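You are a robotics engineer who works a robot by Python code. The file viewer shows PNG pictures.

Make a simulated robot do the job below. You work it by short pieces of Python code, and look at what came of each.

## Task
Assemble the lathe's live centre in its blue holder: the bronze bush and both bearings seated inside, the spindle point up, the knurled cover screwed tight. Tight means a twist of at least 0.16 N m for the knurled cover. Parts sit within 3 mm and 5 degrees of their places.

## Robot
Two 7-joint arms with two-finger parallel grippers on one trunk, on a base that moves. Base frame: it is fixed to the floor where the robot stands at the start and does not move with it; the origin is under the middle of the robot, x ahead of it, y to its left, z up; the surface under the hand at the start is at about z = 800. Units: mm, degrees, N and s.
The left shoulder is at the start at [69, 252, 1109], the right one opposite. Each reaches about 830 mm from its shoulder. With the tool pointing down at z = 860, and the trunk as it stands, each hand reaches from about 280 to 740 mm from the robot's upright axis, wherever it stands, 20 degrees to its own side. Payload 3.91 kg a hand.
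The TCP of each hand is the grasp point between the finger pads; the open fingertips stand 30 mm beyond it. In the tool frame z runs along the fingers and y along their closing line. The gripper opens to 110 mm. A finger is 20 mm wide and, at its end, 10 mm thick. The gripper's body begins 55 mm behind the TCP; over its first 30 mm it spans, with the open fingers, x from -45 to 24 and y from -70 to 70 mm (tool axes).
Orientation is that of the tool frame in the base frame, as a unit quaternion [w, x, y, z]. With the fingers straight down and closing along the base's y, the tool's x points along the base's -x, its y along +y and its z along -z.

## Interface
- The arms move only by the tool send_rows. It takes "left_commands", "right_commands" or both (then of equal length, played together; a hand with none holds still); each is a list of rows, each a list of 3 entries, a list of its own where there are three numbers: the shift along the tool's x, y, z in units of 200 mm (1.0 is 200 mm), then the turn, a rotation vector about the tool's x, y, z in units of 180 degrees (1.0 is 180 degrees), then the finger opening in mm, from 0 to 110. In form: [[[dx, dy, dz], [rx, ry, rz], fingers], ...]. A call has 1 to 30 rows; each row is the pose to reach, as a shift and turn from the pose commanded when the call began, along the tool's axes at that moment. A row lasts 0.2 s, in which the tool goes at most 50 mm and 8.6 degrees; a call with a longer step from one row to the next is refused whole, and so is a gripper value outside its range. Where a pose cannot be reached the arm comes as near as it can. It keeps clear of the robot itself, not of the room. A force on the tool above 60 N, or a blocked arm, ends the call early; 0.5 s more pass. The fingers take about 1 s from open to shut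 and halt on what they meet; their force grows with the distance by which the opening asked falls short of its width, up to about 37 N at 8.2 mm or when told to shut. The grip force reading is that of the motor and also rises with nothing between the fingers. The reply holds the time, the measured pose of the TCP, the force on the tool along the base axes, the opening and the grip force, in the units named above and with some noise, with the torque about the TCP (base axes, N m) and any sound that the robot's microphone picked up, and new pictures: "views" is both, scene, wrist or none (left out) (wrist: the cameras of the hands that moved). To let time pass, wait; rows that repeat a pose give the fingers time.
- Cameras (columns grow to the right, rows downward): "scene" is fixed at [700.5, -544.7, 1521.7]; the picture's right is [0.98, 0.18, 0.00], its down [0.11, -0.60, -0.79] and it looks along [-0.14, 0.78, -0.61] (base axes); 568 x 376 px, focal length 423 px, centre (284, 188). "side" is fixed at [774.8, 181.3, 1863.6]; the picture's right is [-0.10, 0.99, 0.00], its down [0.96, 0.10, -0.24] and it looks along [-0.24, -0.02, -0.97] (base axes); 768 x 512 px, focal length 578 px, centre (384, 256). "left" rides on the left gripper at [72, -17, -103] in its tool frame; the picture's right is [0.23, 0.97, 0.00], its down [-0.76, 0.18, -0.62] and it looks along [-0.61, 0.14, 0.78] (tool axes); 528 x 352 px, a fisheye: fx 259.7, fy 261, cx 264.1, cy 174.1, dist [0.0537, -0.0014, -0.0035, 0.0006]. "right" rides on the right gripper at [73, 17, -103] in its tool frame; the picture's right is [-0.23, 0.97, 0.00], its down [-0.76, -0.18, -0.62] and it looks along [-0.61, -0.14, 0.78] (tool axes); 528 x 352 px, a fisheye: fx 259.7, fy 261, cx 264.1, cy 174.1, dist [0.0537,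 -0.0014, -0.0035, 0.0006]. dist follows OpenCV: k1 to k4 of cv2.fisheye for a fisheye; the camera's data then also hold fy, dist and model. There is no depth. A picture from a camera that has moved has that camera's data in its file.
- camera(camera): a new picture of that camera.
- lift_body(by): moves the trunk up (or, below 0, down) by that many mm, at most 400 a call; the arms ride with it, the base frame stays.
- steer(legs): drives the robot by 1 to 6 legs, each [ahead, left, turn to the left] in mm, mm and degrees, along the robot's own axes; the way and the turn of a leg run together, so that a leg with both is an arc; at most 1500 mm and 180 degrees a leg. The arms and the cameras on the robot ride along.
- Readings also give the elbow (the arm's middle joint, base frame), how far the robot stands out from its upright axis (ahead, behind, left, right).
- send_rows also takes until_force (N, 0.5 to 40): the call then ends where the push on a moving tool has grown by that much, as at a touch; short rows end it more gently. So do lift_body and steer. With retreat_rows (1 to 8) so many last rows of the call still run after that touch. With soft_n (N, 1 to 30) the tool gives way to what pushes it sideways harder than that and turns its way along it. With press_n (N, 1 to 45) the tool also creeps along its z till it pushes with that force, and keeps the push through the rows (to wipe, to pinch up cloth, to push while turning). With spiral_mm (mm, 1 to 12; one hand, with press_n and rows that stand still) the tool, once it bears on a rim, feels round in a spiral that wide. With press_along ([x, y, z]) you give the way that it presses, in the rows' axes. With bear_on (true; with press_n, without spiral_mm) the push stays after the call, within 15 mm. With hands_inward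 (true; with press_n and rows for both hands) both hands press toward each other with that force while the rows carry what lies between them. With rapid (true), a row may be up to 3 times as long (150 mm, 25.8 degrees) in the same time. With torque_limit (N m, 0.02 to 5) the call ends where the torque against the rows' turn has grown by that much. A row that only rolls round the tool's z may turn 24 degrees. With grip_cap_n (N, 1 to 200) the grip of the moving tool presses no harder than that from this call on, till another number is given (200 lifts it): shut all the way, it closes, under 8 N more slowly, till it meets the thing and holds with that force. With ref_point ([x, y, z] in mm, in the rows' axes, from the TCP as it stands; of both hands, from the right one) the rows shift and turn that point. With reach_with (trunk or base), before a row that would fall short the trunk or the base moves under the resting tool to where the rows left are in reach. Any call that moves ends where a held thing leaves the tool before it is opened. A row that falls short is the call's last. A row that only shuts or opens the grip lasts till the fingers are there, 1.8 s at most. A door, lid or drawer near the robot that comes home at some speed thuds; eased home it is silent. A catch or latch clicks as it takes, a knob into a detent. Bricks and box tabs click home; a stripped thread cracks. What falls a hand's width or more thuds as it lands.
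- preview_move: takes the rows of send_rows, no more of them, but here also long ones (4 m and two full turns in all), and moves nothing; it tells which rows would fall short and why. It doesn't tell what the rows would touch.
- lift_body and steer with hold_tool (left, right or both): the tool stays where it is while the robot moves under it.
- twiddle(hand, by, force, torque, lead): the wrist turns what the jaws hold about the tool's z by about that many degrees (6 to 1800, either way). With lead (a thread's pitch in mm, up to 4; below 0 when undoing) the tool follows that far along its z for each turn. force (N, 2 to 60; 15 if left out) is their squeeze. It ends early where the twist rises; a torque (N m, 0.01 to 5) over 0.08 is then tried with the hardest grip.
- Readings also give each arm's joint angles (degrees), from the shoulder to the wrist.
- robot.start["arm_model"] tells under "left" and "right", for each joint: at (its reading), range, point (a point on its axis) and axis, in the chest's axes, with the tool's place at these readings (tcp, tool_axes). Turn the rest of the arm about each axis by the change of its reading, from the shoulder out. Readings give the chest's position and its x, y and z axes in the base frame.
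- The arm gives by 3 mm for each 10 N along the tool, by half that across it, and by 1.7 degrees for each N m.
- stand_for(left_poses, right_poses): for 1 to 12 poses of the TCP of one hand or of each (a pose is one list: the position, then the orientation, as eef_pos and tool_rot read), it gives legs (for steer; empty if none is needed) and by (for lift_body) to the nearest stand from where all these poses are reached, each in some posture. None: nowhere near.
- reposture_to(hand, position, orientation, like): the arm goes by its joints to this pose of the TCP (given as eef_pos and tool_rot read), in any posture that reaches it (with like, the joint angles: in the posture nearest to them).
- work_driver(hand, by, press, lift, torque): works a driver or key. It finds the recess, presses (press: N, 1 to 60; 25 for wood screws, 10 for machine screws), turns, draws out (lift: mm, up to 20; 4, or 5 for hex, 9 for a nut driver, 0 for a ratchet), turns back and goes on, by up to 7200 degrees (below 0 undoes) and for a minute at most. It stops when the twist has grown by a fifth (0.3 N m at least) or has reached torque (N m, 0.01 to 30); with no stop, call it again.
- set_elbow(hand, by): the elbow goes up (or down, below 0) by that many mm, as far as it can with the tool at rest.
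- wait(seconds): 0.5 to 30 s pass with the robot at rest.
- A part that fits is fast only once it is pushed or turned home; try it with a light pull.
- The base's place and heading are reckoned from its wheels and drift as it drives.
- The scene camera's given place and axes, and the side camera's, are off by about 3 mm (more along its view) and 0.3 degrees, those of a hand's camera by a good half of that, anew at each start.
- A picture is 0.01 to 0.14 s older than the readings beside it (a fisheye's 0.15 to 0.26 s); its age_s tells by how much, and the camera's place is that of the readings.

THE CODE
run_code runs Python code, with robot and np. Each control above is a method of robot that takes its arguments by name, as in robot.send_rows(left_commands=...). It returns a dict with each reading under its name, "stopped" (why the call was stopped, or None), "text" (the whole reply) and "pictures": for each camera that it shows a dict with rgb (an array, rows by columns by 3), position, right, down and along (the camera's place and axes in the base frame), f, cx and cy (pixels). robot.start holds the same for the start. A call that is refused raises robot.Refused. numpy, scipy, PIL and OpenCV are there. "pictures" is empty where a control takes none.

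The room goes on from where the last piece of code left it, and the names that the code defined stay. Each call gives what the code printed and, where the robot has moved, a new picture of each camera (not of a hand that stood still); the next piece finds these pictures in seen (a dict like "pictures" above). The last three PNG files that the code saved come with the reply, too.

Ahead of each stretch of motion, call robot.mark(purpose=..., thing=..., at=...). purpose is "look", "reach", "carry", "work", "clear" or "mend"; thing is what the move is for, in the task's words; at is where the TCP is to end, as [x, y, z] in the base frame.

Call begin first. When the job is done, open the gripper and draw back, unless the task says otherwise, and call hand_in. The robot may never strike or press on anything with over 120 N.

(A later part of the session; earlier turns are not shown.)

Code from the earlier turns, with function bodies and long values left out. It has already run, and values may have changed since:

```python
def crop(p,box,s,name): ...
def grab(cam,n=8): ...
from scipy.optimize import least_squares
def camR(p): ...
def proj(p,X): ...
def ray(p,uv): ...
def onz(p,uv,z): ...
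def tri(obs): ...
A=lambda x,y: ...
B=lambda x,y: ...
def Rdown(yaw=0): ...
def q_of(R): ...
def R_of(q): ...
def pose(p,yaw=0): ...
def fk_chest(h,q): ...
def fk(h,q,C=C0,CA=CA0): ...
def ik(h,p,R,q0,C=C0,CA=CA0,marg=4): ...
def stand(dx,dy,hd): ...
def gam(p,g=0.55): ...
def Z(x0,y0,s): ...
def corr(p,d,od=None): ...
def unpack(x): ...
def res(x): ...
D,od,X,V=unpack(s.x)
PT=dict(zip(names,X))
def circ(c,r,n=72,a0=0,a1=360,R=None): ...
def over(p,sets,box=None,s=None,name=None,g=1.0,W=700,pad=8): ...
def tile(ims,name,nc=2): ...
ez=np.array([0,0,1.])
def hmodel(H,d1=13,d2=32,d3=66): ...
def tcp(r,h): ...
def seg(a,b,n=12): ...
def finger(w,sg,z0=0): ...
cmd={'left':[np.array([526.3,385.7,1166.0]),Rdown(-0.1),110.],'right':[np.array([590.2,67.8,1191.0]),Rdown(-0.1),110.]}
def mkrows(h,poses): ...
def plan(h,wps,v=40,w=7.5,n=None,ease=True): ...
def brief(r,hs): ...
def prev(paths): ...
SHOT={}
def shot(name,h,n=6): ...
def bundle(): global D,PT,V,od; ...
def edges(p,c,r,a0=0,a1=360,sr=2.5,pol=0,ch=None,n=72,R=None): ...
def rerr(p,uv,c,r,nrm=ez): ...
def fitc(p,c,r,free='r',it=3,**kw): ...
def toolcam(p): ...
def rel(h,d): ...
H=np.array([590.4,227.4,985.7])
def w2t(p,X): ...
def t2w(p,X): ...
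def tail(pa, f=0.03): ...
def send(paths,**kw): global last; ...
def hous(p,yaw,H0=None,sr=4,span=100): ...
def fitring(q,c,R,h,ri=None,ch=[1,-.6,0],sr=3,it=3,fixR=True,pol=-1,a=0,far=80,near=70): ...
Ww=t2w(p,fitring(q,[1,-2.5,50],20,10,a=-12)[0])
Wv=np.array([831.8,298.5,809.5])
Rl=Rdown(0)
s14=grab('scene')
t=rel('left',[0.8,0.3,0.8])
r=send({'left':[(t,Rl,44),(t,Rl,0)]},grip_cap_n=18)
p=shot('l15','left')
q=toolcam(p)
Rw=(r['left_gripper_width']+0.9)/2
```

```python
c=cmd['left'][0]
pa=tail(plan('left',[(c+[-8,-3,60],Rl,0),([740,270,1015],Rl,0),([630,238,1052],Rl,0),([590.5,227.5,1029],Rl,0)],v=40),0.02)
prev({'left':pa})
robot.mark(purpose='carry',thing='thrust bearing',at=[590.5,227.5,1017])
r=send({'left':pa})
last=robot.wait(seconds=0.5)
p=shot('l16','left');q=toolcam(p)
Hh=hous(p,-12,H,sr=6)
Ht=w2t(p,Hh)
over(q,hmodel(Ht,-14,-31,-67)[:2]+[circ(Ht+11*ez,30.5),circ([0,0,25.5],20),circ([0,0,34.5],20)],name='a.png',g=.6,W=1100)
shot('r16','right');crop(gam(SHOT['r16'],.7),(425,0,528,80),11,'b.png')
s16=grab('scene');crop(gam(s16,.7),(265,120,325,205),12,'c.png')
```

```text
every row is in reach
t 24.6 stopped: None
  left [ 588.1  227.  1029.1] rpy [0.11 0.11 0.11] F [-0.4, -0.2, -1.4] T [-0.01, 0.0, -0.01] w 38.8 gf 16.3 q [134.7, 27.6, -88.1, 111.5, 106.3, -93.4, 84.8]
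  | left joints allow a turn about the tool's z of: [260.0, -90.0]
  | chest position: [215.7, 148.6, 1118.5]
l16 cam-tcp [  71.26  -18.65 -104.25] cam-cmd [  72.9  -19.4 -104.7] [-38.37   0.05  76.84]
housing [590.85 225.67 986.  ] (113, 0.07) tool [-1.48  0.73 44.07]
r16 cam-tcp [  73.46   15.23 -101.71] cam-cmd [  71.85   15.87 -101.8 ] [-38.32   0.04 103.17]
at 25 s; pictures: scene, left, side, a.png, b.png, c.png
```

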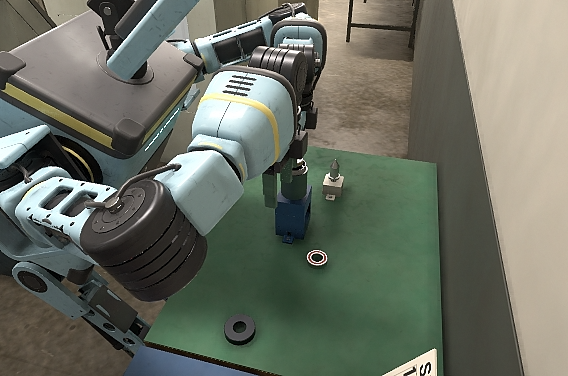

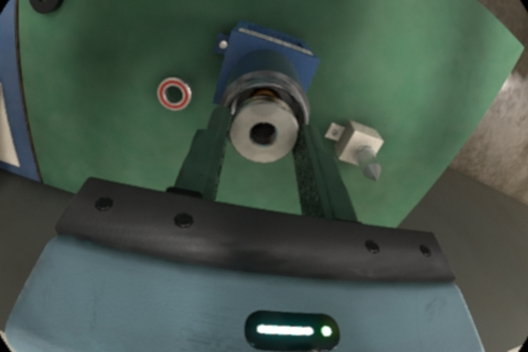

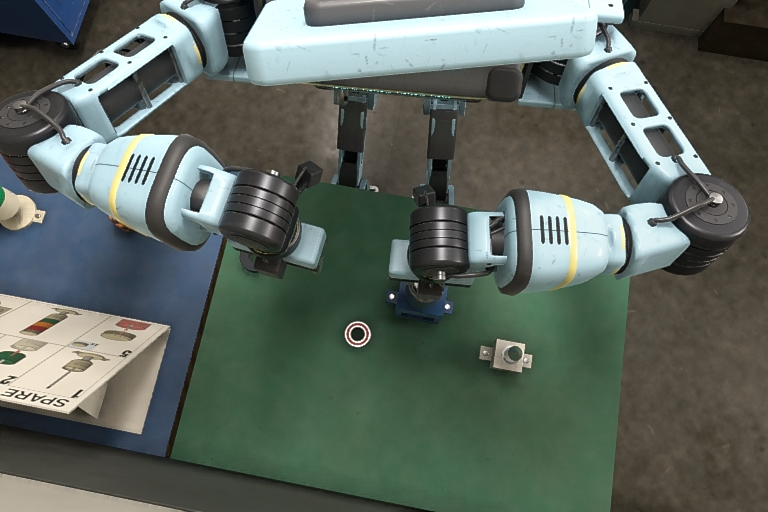

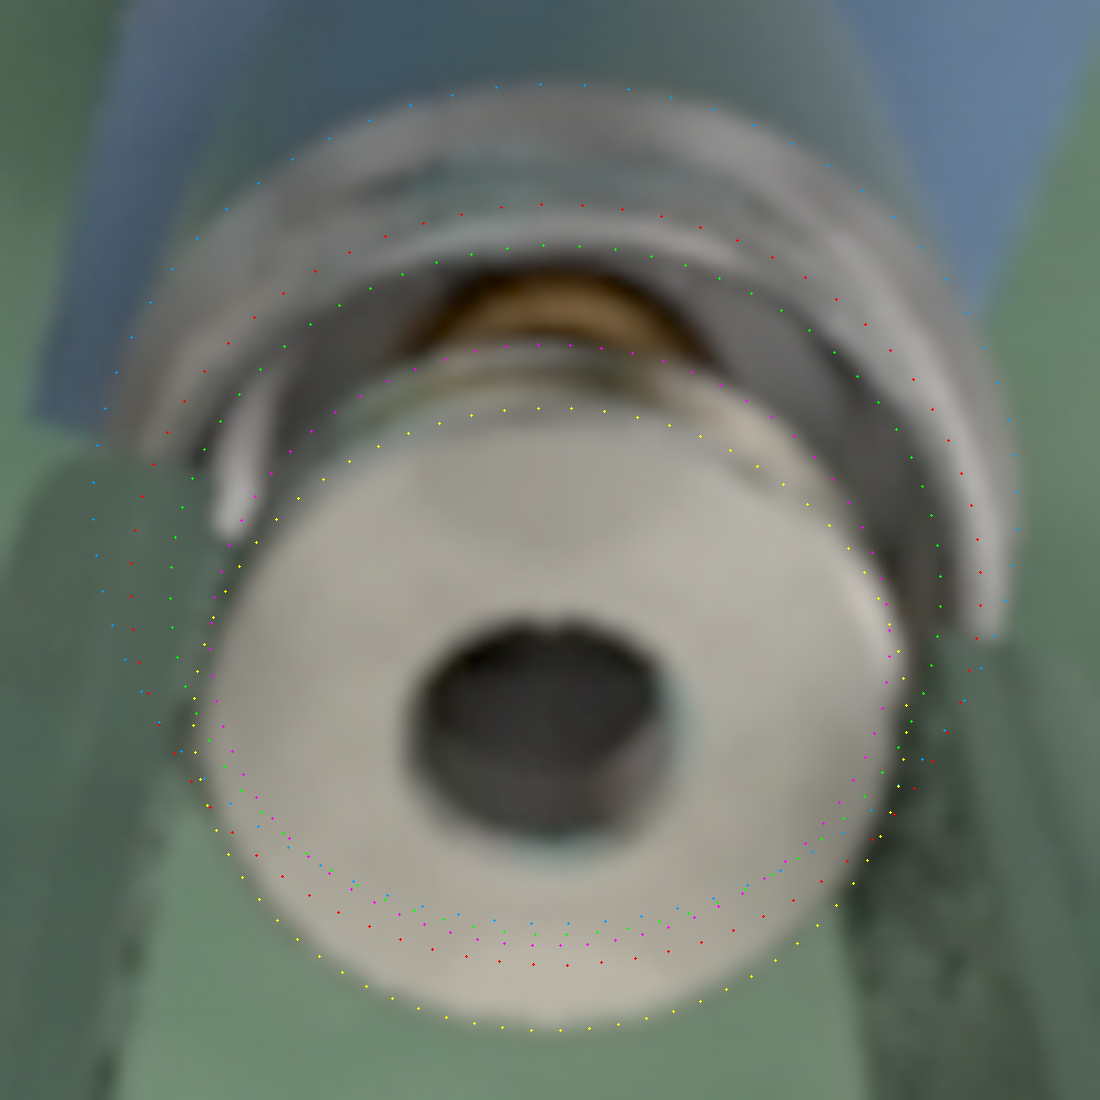

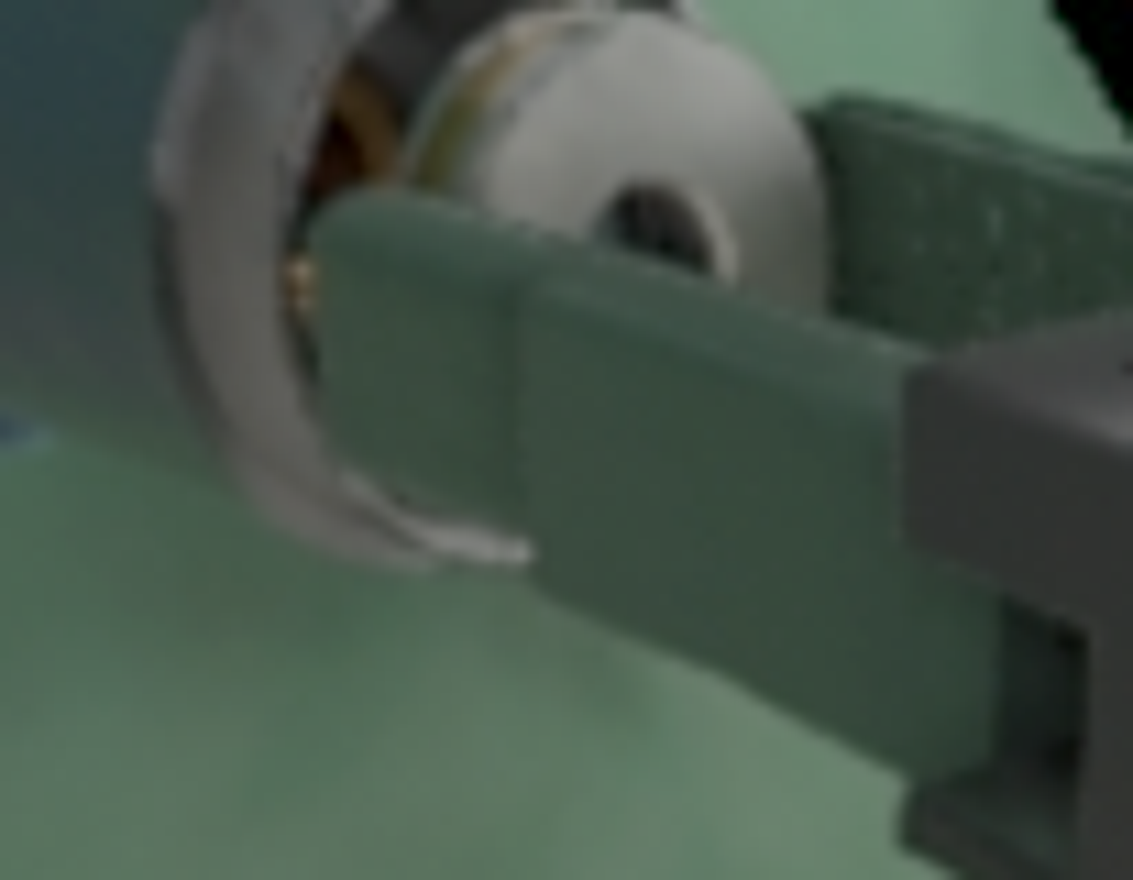

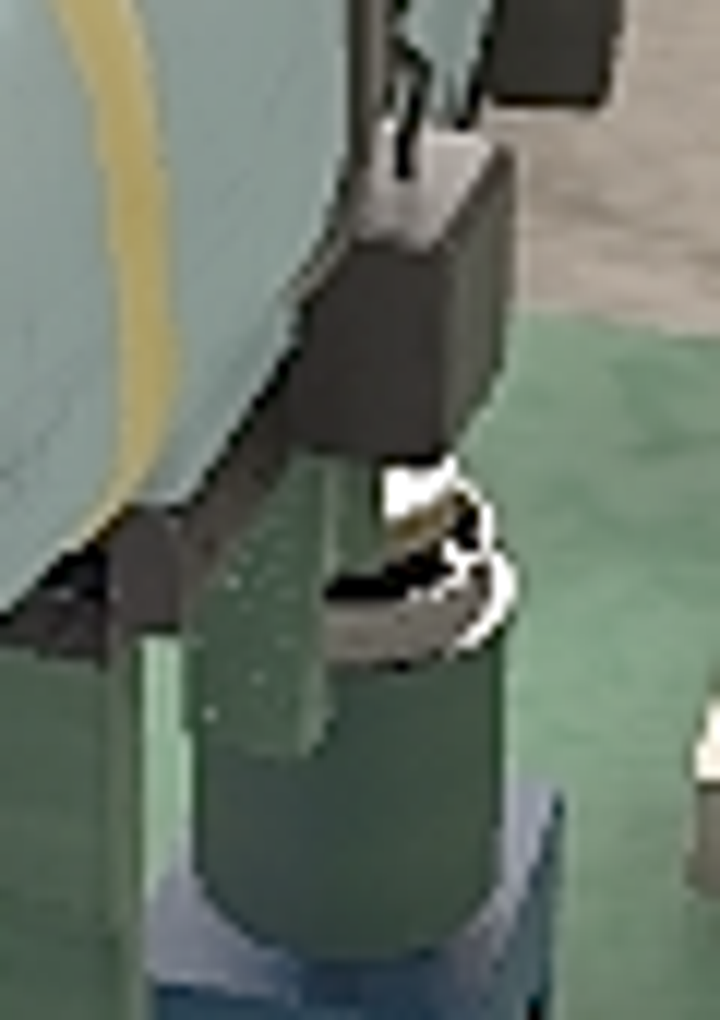

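```python
pa=[(rel('left',d),Rl,0) for d in ([-1.0,0.4,4],[-1.5,0.65,9.5],[-1.5,0.65,11.8],[-1.5,0.65,12])]
r=send({'left':pa})
p=shot('l17','left');q=toolcam(p)
Hh=hous(p,-12,Hh,sr=4)
Ht=w2t(p,Hh)
print(fitring(q,[0,0,25.5],19.5,10,fixR=False,a=-12,far=65,near=60))
over(q,hmodel(Ht,-14,-31,-67)[:2]+[circ(Ht+11*ez,30.5),circ([0,0,25.5],20),circ([0,0,34.5],20)],name='a.png',g=.6,W=1100)
shot('r17','right');crop(gam(SHOT['r17'],.7),(425,0,528,80),11,'b.png')
s17=grab('side');crop(gam(s17,.7),(400,265,455,320),16,'c.png')
```

```text
t 26.0 stopped: None
  left [ 591.5  228.3 1019.8] rpy [ 0.11 -0.    0.11] F [-0.5, -0.6, 3.9] T [0.03, 0.0, 0.03] w 38.8 gf 16.3 q [133.6, 28.2, -88.8, 111.7, 104.9, -92.7, 84.3]
  | left joints allow a turn about the tool's z of: [260.0, -90.0]
  | chest position: [216.3, 148.8, 1118.1]
l17 cam-tcp [  71.54  -17.95 -102.74] cam-cmd [  72.    -18.15 -105.5 ] [-38.55   0.02  76.83]
housing [591.08 225.19 984.3 ] (104, 0.12) tool [ 1.13 -1.69 34.79]
(array([-0.02, -0.23, 25.5 ]), np.float64(19.49), np.float64(10.49), 0.12)
r17 cam-tcp [  73.47   14.99 -101.71] cam-cmd [  72.37   15.37 -102.  ] [-38.34   0.07 103.18]
at 26 s; pictures: scene, left, side, a.png, b.png, c.png
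```

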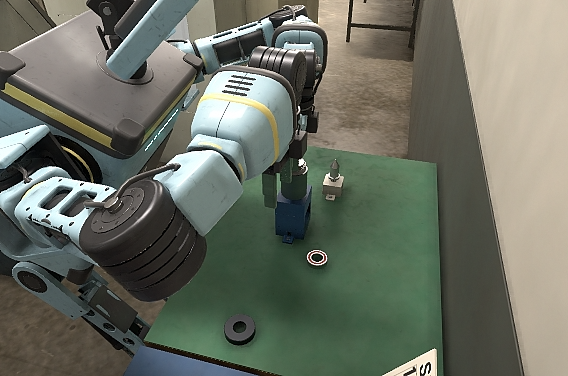

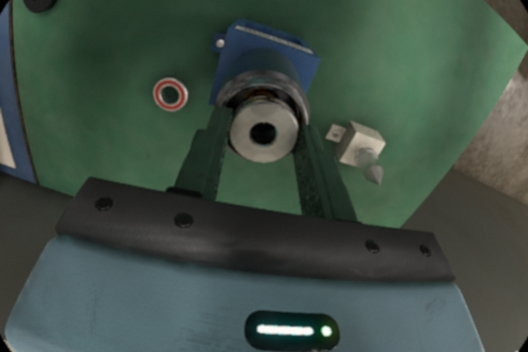

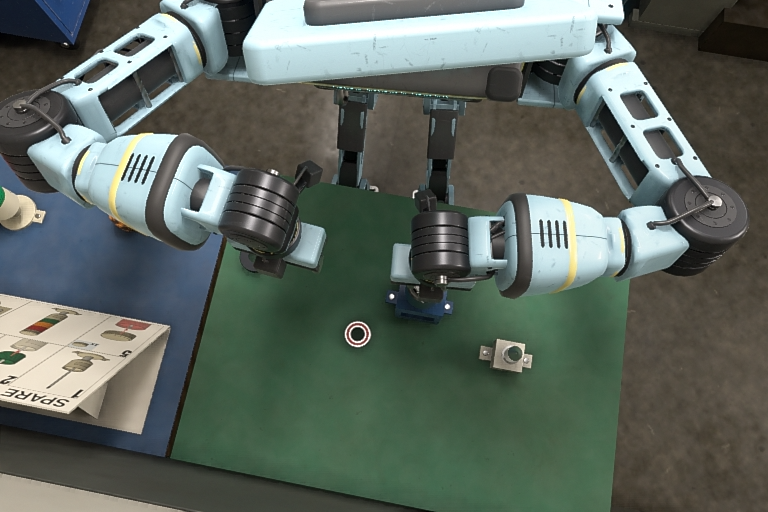

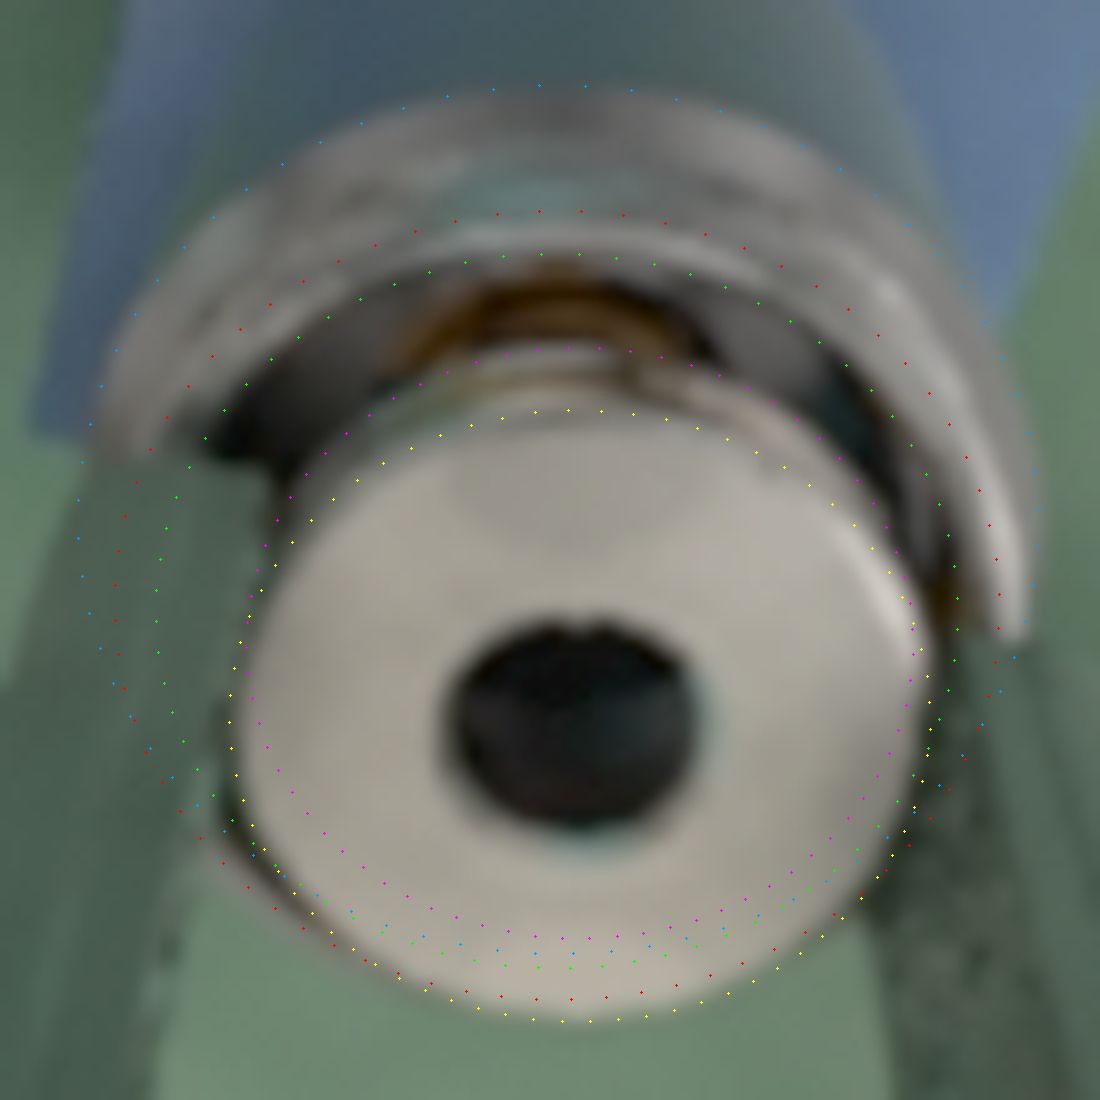

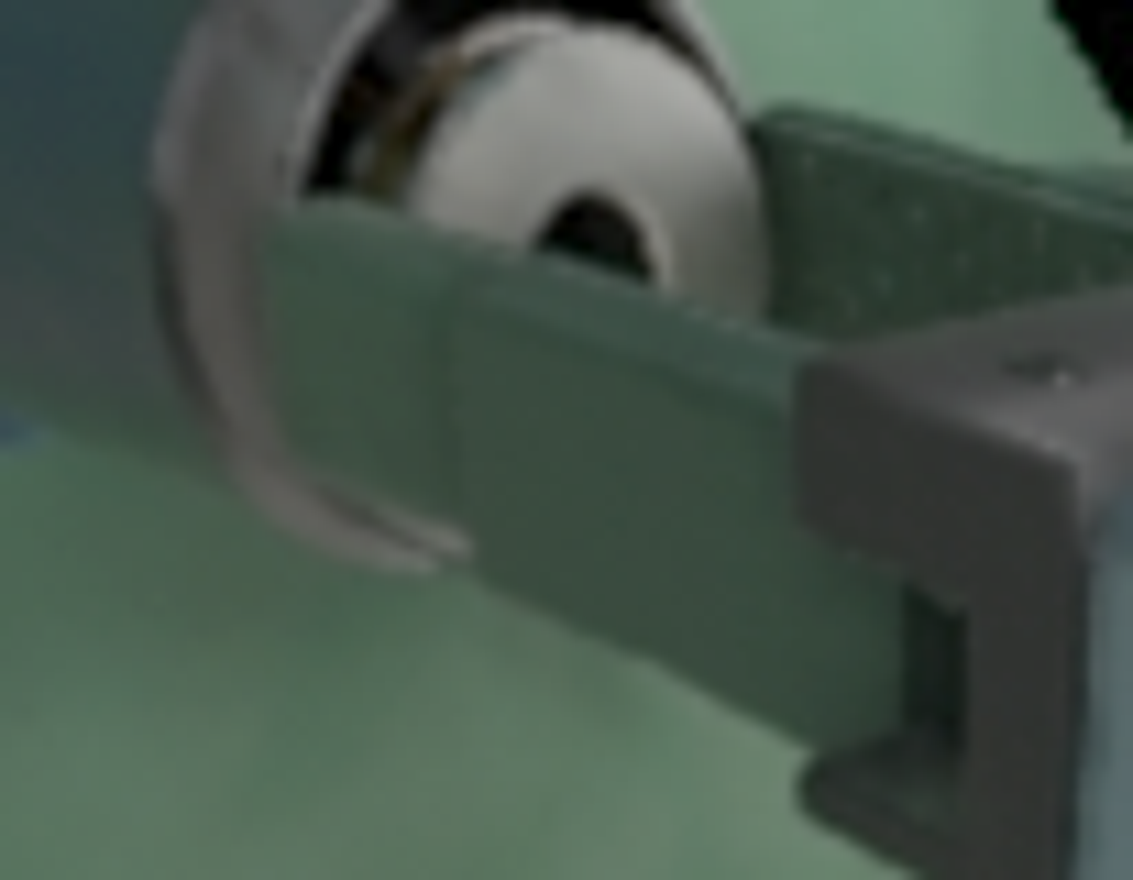

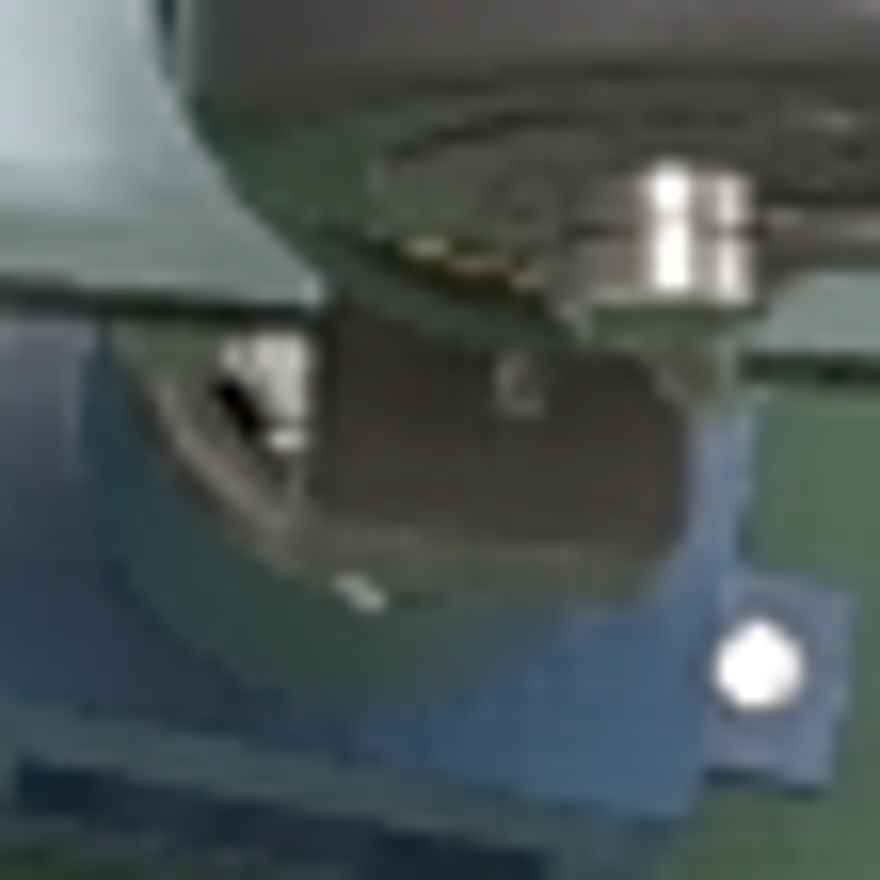

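```python
last=robot.wait(seconds=0.5); brief(last,['left'])
pl_=shot('l18','left',10);pr_=shot('r18','right',10)
def az(p,c): d=p['position']-c; return np.degrees(np.arctan2(d[1],d[0]))
Hl=hous(pl_,-12,Hh)
print('left fixed z',fitc(pl_,np.r_[Hl[:2],986]-11*ez,30.5,free='r',a0=68,a1=268,sr=3,pol=-1,ch=[1,-.5,0]))
a=az(pr_,H);print(a)
sh=fitc(pr_,H-11*ez,30.5,free='',a0=a-45,a1=a+85,sr=5,pol=-1,ch=[1,-.5,0]);print(sh);Hr=sh[0]+11*ez
for g in [4,6,8,10]:
    bl=fitc(pl_,Hl+[1,1.5,g],19.5,free='r',a0=-12-70,a1=-12+70,pol=-1,ch=[1,-.6,0],sr=3)
    br=fitc(pr_,Hr+[1,1.5,g],19.5,free='r',a0=a+180-5,a1=a+180+100,pol=-1,ch=[1,-.6,0],sr=4)
    print(g,bl[0]-Hl,bl[1:],br[0]-Hr,br[1:])
bt=np.array([1,1.5,8])
over(pr_,[circ(Hr,26.5),circ(Hr,24),circ(Hr-11*ez,30.5),circ(Hr+bt,19.5),circ(Hr+bt,8),circ(Hr+bt-10*ez,20)],name='a.png',g=.6,W=1100)
over(pl_,[circ(Hl,26.5),circ(Hl,24),circ(Hl-11*ez,30.5),circ(Hl+bt,19.5),circ(Hl+bt,8),circ(Hl+bt-10*ez,20)],name='b.png',g=.6,W=1100)
```

```text
t 26.5 stopped: None
  left [ 591.6  228.3 1019.8] rpy [0.11 0.11 0.11] F [-1.8, -1.9, 4.1] T [0.04, 0.02, 0.0] w 38.8 gf 16.9 q [133.6, 28.2, -88.8, 111.7, 105.0, -92.7, 84.3]
  | left_mean force: [-1.21, -1.26, 3.87]
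  | right_mean force: [0.43, -0.35, -0.1]
  | chest position: [216.5, 148.9, 1118.1]
l18 cam-tcp [  71.74  -17.95 -102.59] cam-cmd [  71.9   -18.15 -105.5 ] [-38.52   0.03  76.83]
r18 cam-tcp [  73.49   15.08 -101.71] cam-cmd [  72.19   15.5  -101.9 ] [-38.32   0.06 103.18]
housing [590.92 225.13 984.68] (106, 0.07) tool [ 1.32 -1.76 34.38]
left fixed z (array([590.3 , 224.99, 975.  ]), np.float64(30.25), 63, 0.07)
-112.08044516753336
(array([589.54, 225.66, 974.7 ]), 30.5, 67, 0.22)
4 [4.59 2.15 4.  ] (np.float64(19.79), 72, 0.09) [4.04 2.19 4.  ] (np.float64(21.46), 64, 0.11)
6 [3.45 1.9  6.  ] (np.float64(19.52), 72, 0.08) [3.32 0.51 6.  ] (np.float64(21.23), 64, 0.1)
8 [2.34 1.64 8.  ] (np.float64(19.2), 72, 0.07) [ 2.65 -1.24  8.  ] (np.float64(21.1), 64, 0.11)
10 [ 1.22  1.37 10.  ] (np.float64(18.9), 72, 0.08) [ 1.91 -2.86 10.  ] (np.float64(20.82), 64, 0.1)
at 27 s; pictures: scene, side, a.png, b.png
```

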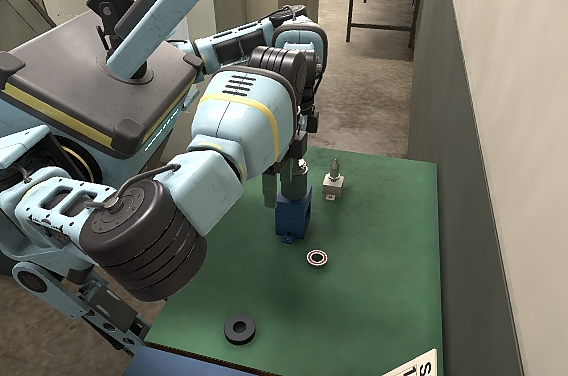

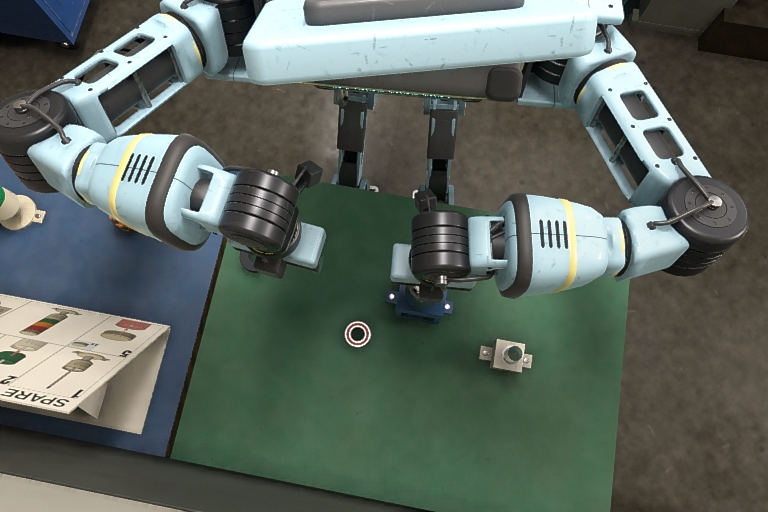

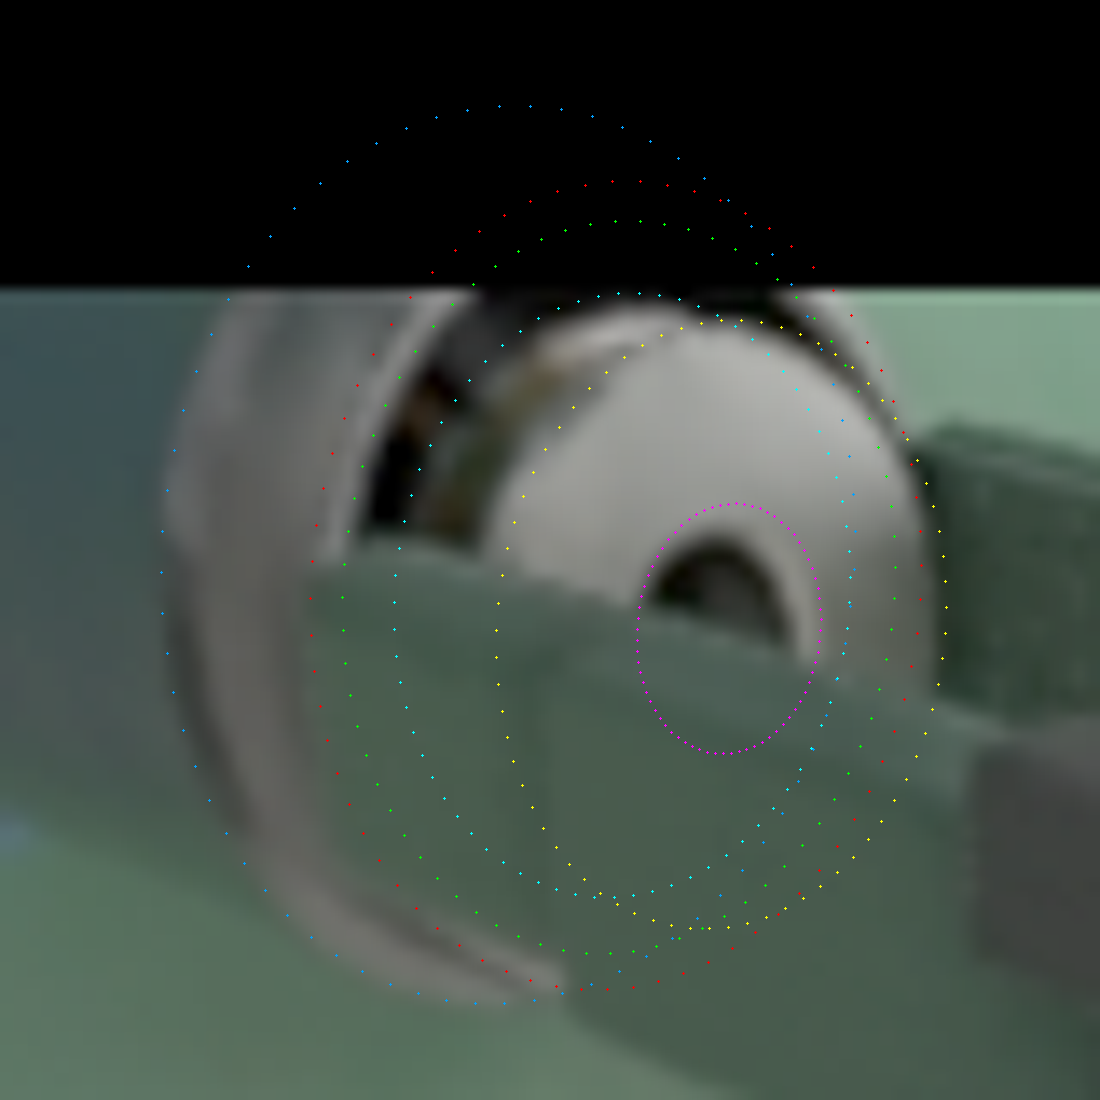

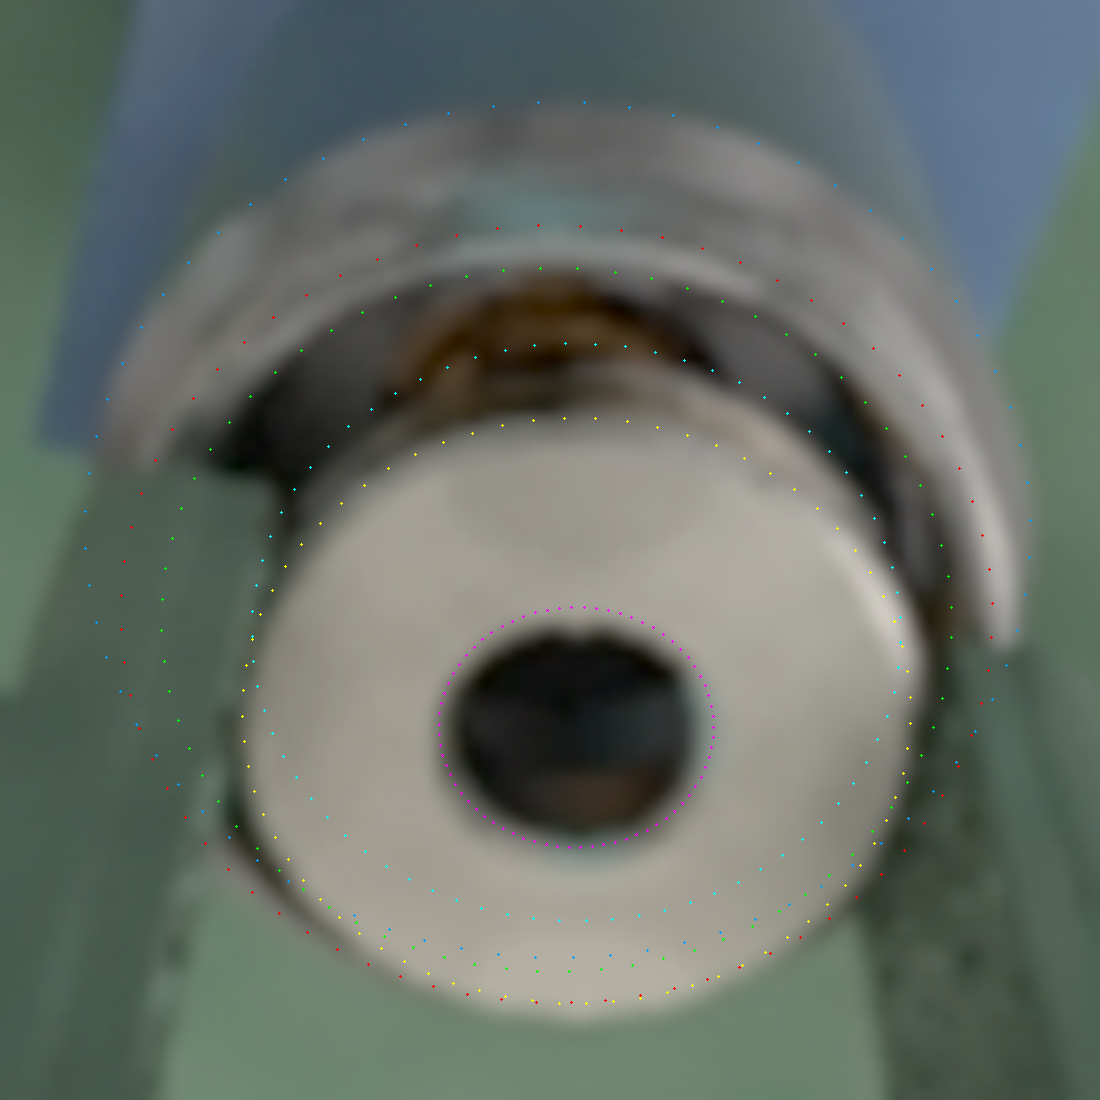

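```python
pa=[(rel('left',d),Rl,0) for d in ([1.2,-0.9,-1.8],[2.2,-1.7,-2.0],[2.3,-1.75,-2.0])]
r=send({'left':pa})
def check_white(n):
    global Hl,Hr
    pl_=shot('l'+n,'left',10);pr_=shot('r'+n,'right',10)
    Hl=hous(pl_,-12,Hl)
    a=az(pr_,H)
    sh=fitc(pr_,H-11*ez,30.5,free='',a0=a-45,a1=a+85,sr=5,pol=-1,ch=[1,-.5,0]);Hr=sh[0]+11*ez
    for g in [6,7,8]:
        bl=fitring(toolcam(pl_),w2t(pl_,Hl)*[0,0,1]-g*ez+[-1,0,0],19.5,10,fixR=False,a=-12,far=65,near=60)
        br=fitc(pr_,Hr+[0,0,g],19.7,free='',a0=a+180-5,a1=a+180+100,pol=-1,ch=[1,-.6,0],sr=4)
        print(g,t2w(pl_,bl[0])-Hl,bl[1:],br[0]-Hr,br[1:])
    bt=np.array([0,0,7])
    tile([over(pp,[circ(HH,27),circ(HH,24.5),circ(HH-11*ez,30.5),circ(HH+bt,19.7),circ(HH+bt,8),circ(HH+bt-10*ez,19.7)],g=.6,W=800) for pp,HH in[(pr_,Hr),(pl_,Hl)]],'a.png')
check_white('19')
```

```text
t 27.2 stopped: None
  left [ 589.8  225.6 1019.3] rpy [0.11 0.23 0.11] F [-0.7, 0.2, -1.2] T [0.01, -0.02, -0.04] w 38.8 gf 16.3 q [133.7, 27.9, -88.6, 112.1, 105.2, -92.8, 84.9]
  | left joints allow a turn about the tool's z of: [260.0, -90.0]
  | chest position: [216.8, 149.0, 1118.0]
l19 cam-tcp [  73.25  -15.85 -103.64] cam-cmd [  72.7  -17.  -104.2] [-38.41   0.08  76.78]
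r19 cam-tcp [  73.49   15.08 -101.71] cam-cmd [  71.91   15.65 -101.9 ] [-38.31   0.05 103.18]
housing [589.77 225.45 983.15] (98, 0.11) tool [-0.93 -0.96 36.46]
6 [1.83 1.45 6.  ] (np.float64(20.23), np.float64(10.76), 0.13) [0.68 1.5  6.  ] (19.7, 67, 0.12)
7 [1.25 1.31 7.  ] (np.float64(20.09), np.float64(10.59), 0.14) [0.41 0.57 7.  ] (19.7, 67, 0.12)
8 [0.69 1.18 8.  ] (np.float64(19.94), np.float64(10.47), 0.15) [ 0.11 -0.38  8.  ] (19.7, 67, 0.11)
at 27 s; pictures: scene, side, a.png
```

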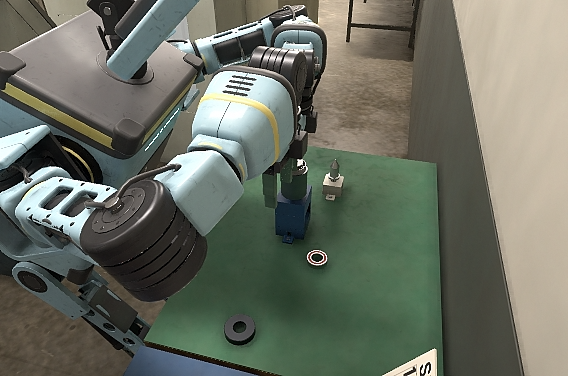

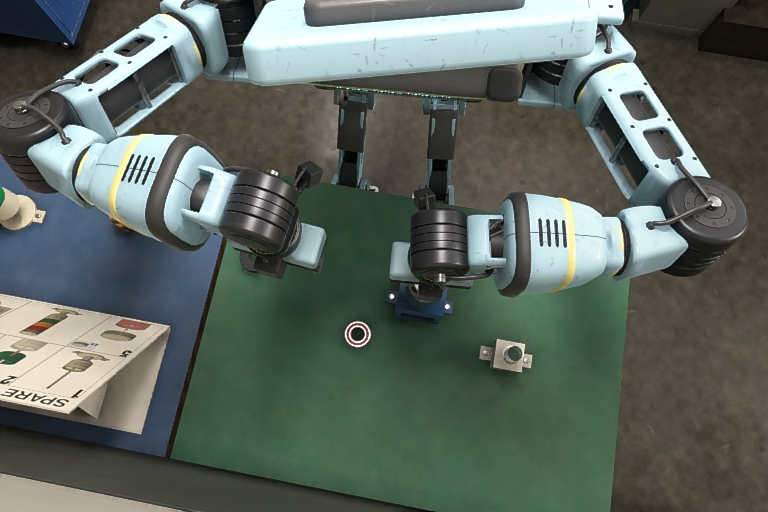

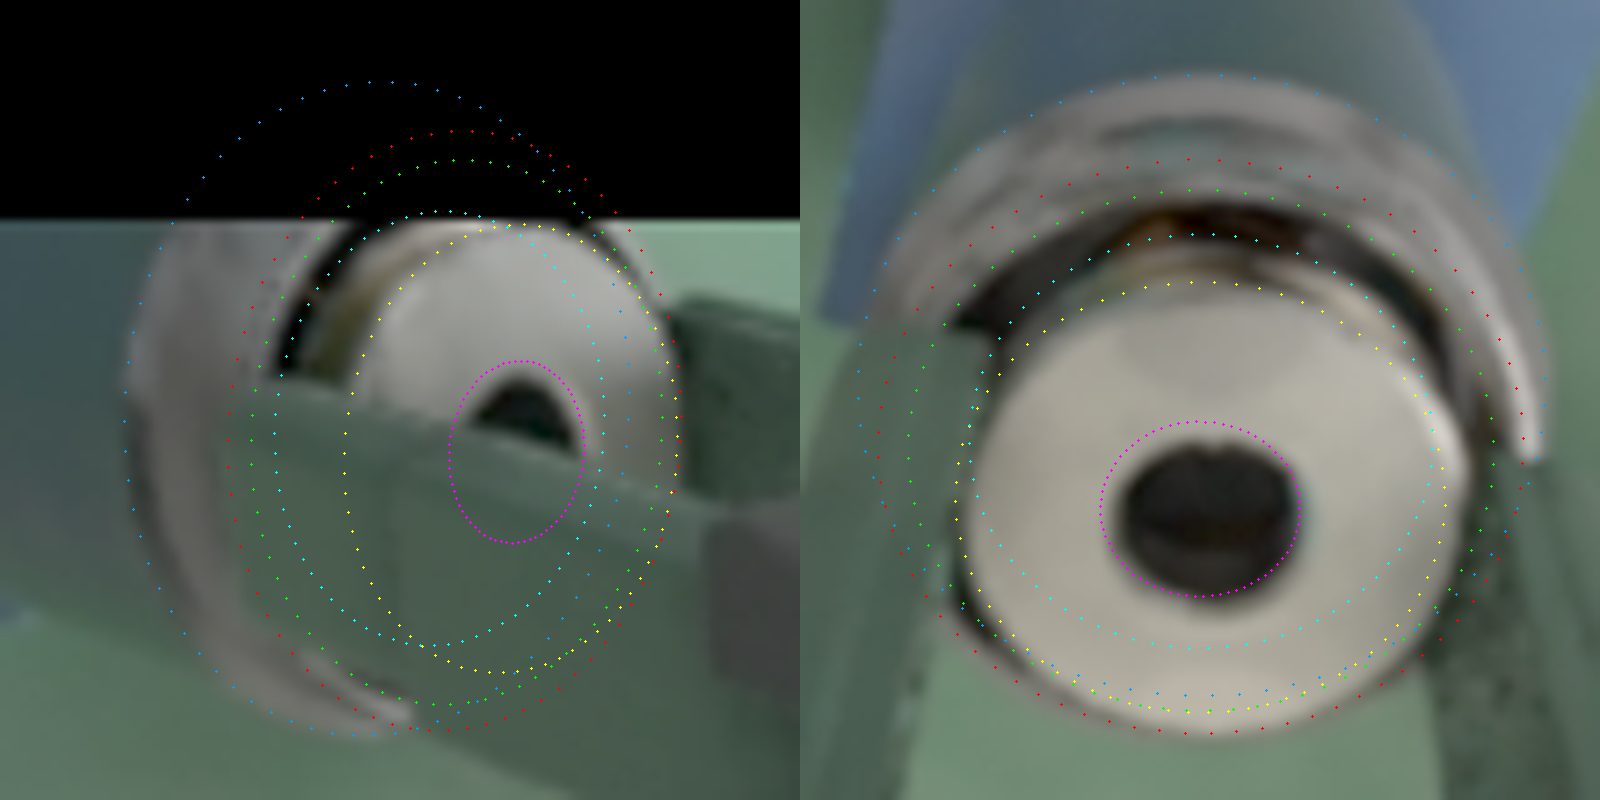

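```python
last=robot.wait(seconds=0.5); brief(last,['left'])
check_white('20')
```

```text
t 27.7 stopped: None
  left [ 589.9  225.7 1019.5] rpy [0.11 0.11 0.11] F [0.5, -0.3, 0.0] T [0.03, 0.01, 0.0] w 38.8 gf 16.8 q [133.7, 27.9, -88.6, 112.1, 105.2, -92.8, 84.9]
  | left_mean force: [0.26, -0.07, -0.63]
  | right_mean force: [0.06, -0.11, 0.11]
  | chest position: [215.8, 148.1, 1119.7]
l20 cam-tcp [  73.14  -15.85 -103.79] cam-cmd [  72.7  -16.9 -104.4] [-38.42   0.06  76.82]
r20 cam-tcp [  73.49   15.08 -101.71] cam-cmd [  71.83   15.77 -101.9 ] [-38.32   0.05 103.18]
housing [591.14 226.03 982.37] (95, 0.12) tool [-2.24 -0.4  37.46]
6 [1.04 1.11 6.  ] (np.float64(20.33), np.float64(10.67), 0.11) [0.06 1.33 6.  ] (19.7, 66, 0.12)
7 [0.48 0.98 7.  ] (np.float64(20.17), np.float64(10.6), 0.11) [-0.22  0.4   7.  ] (19.7, 66, 0.12)
8 [-0.12  0.84  8.  ] (np.float64(20.06), np.float64(10.3), 0.1) [-0.51 -0.54  8.  ] (19.7, 66, 0.11)
at 28 s; pictures: scene, side, a.png
```

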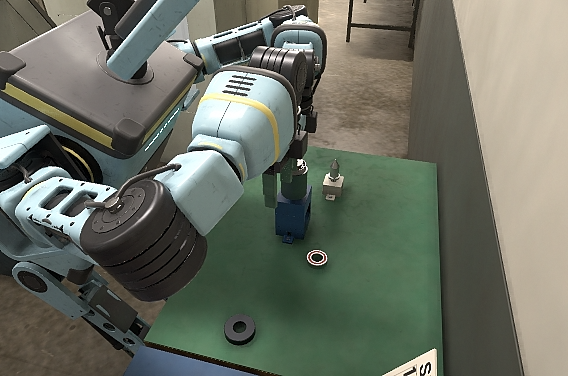

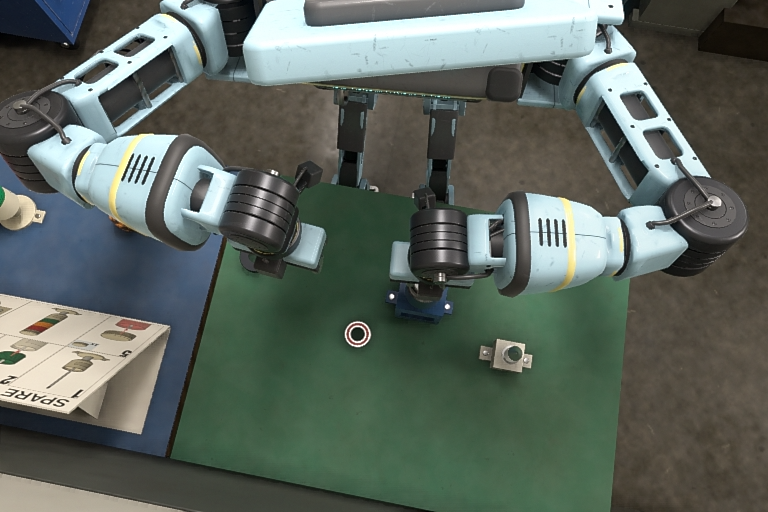

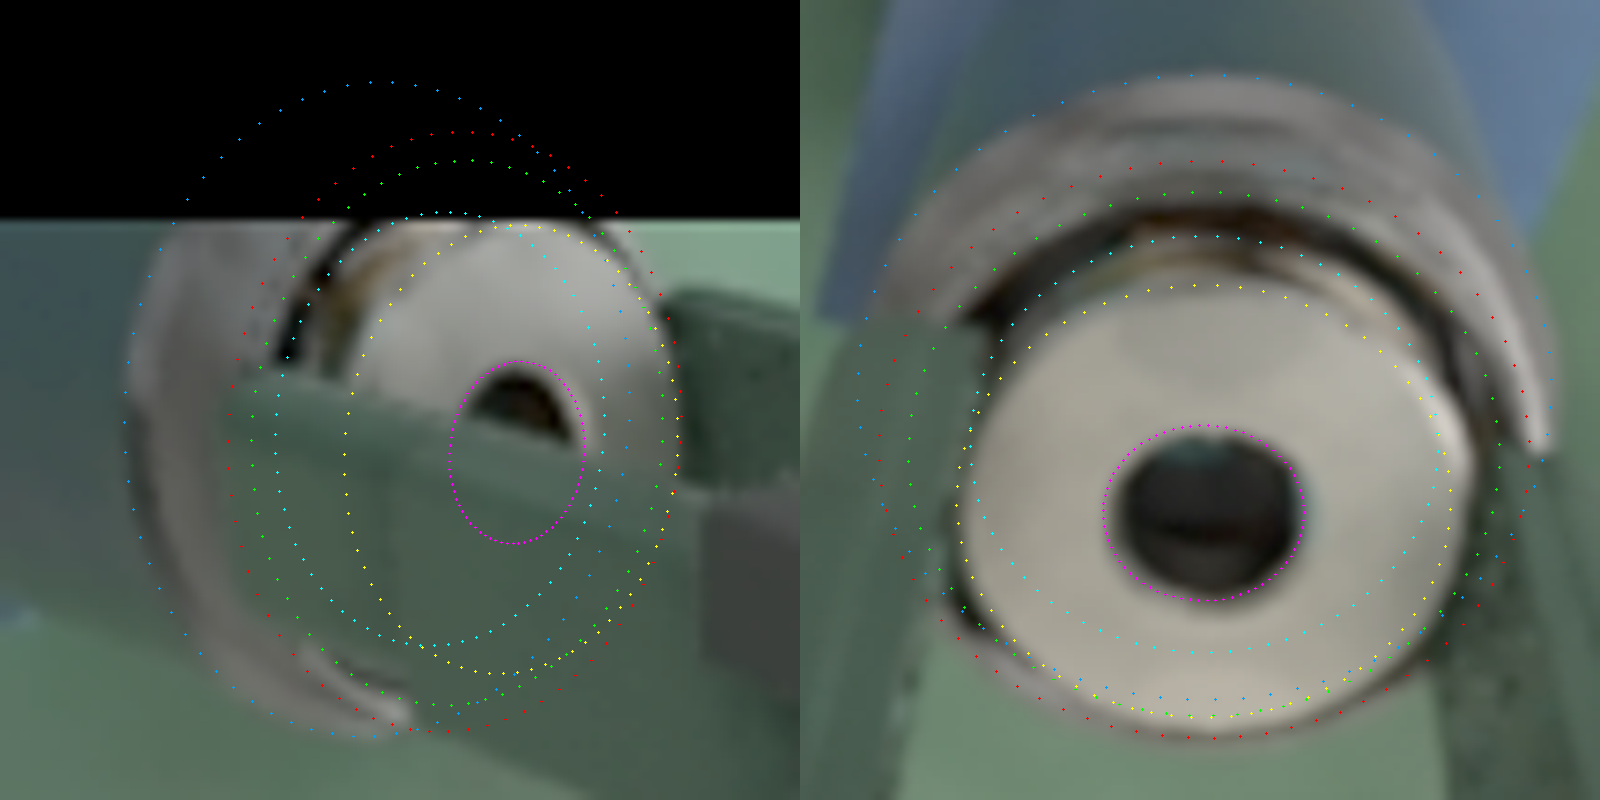

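```python
CH=[1,-.6,0]
def hedges(q,c,M,arcs,sr=2.5):
    E=[]
    for kind,a0,a1 in arcs:
        n=max(6,int(abs(a1-a0)/2.5))
        if kind=='sh': E.append((kind,edges(q,c+M[3]*ez,M[2],a0,a1,ch=CH,pol=-1,sr=sr,n=n)))
        if kind=='in': E.append((kind,edges(q,c,M[0],a0,a1,ch=[.33,.33,.33],pol=1,sr=sr,n=n)))
        if kind=='out': E.append((kind,edges(q,c,M[1],a0,a1,ch=[1,-1,0],pol=-1,sr=sr,n=n)))
    return [(k,e) for k,e in E if len(e)]
def hres(q,c,M,E):
    return np.concatenate([rerr(q,e,c+(M[3]*ez if k=='sh' else 0),{'sh':M[2],'in':M[0],'out':M[1]}[k]) for k,e in E])
M=np.array([24.5,27,30.5,11.])
arcsR=[('sh',-75,100),('in',-75,-25),('in',50,100),('in',176,214),('out',176,214)]
cs={'r10':np.array([1.4,-.87,32.65]),'r11':np.array([-.13,-.94,22]),'r12':np.array([-.14,-1.22,21.3]),'r9':np.array([2.3,-1.26,35.])}
for it in range(2):
    Es={k:hedges(toolcam(SHOT[k]),c,M,arcsR) for k,c in cs.items()}
    s=least_squares(lambda x:np.concatenate([hres(toolcam(SHOT[k]),x[3+3*i:6+3*i],[x[0],x[1],30.5,x[2]],Es[k]) for i,k in enumerate(cs)]),np.r_[M[0],M[1],M[3],np.ravel(list(cs.values()))],loss='cauchy',f_scale=.2)
    M=np.array([s.x[0],s.x[1],30.5,s.x[2]]);cs=dict(zip(cs,s.x[3:].reshape(-1,3)))
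print(M,cs,np.median(abs(s.fun)))
def hfit(q,c,arcs,sr=3):
    c=np.array(c,float)
    for it in range(3):
        E=hedges(q,c,M,arcs,sr if it==0 else 2);s=least_squares(lambda x:hres(q,x,M,E),c,loss='cauchy',f_scale=.25);c=s.x
    print('hfit',c,round(float(np.median(abs(s.fun))),2),[(k,len(e),round(float(np.median(hres(q,c,M,[(k,e)]))),2)) for k,e in E]);return c
def hcirc(c,sg=1): return [circ(c,M[1]),circ(c,M[0]),circ(c+sg*M[3]*ez,M[2])]
q=toolcam(SHOT['l20'])
c=hfit(q,[-0.8,-0.3,32],[('sh',-75,85),('in',-50,60),('out',125,220)])
for g in [5,6,7]: print(g,fitring(q,[0,0,c[2]-g],19.5,10,fixR=False,a=-12,far=65,near=60))
over(q,hcirc(c)+[circ(c-6*ez,19.6),circ(c+4*ez,19.6)],name='a.png',g=.6,W=1100)
pr_=SHOT['r20'];a=az(pr_,H)
Hr=fitc(pr_,H-M[3]*ez,30.5,free='',a0=a-45,a1=a+85,sr=5,pol=-1,ch=[1,-.5,0])[0]+M[3]*ez
for g in [5,6,7]: print(fitc(pr_,Hr+[0,0,g],19.7,free='',a0=a+180-5,a1=a+180+100,pol=-1,ch=[1,-.6,0],sr=4)[0]-Hr)
over(pr_,hcirc(Hr,-1)+[circ(Hr+6*ez,19.6),circ(Hr-4*ez,19.6)],name='b.png',g=.6,W=1100)
```

```text
[24.83 26.25 30.5  12.27] {'r10': array([ 1.48, -0.87, 31.14]), 'r11': array([-0.07, -0.89, 20.44]), 'r12': array([-0.14, -1.17, 20.06]), 'r9': array([ 2.2 , -1.37, 34.35])} 0.08144042519485772
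hfit [-1.42 -0.3  33.26] 0.07 [('sh', 61, 0.0), ('in', 38, -0.06), ('out', 38, -0.0)]
5 (array([-1.45,  0.29, 28.26]), np.float64(19.86), np.float64(10.32), 0.11)
6 (array([-0.88,  0.15, 27.26]), np.float64(19.73), np.float64(10.16), 0.1)
7 (array([-0.32,  0.02, 26.26]), np.float64(19.57), np.float64(10.09), 0.1)
[-0.08  1.52  5.  ]
[-0.39  0.58  6.  ]
[-0.67 -0.36  7.  ]
at 28 s; pictures: a.png, b.png
```

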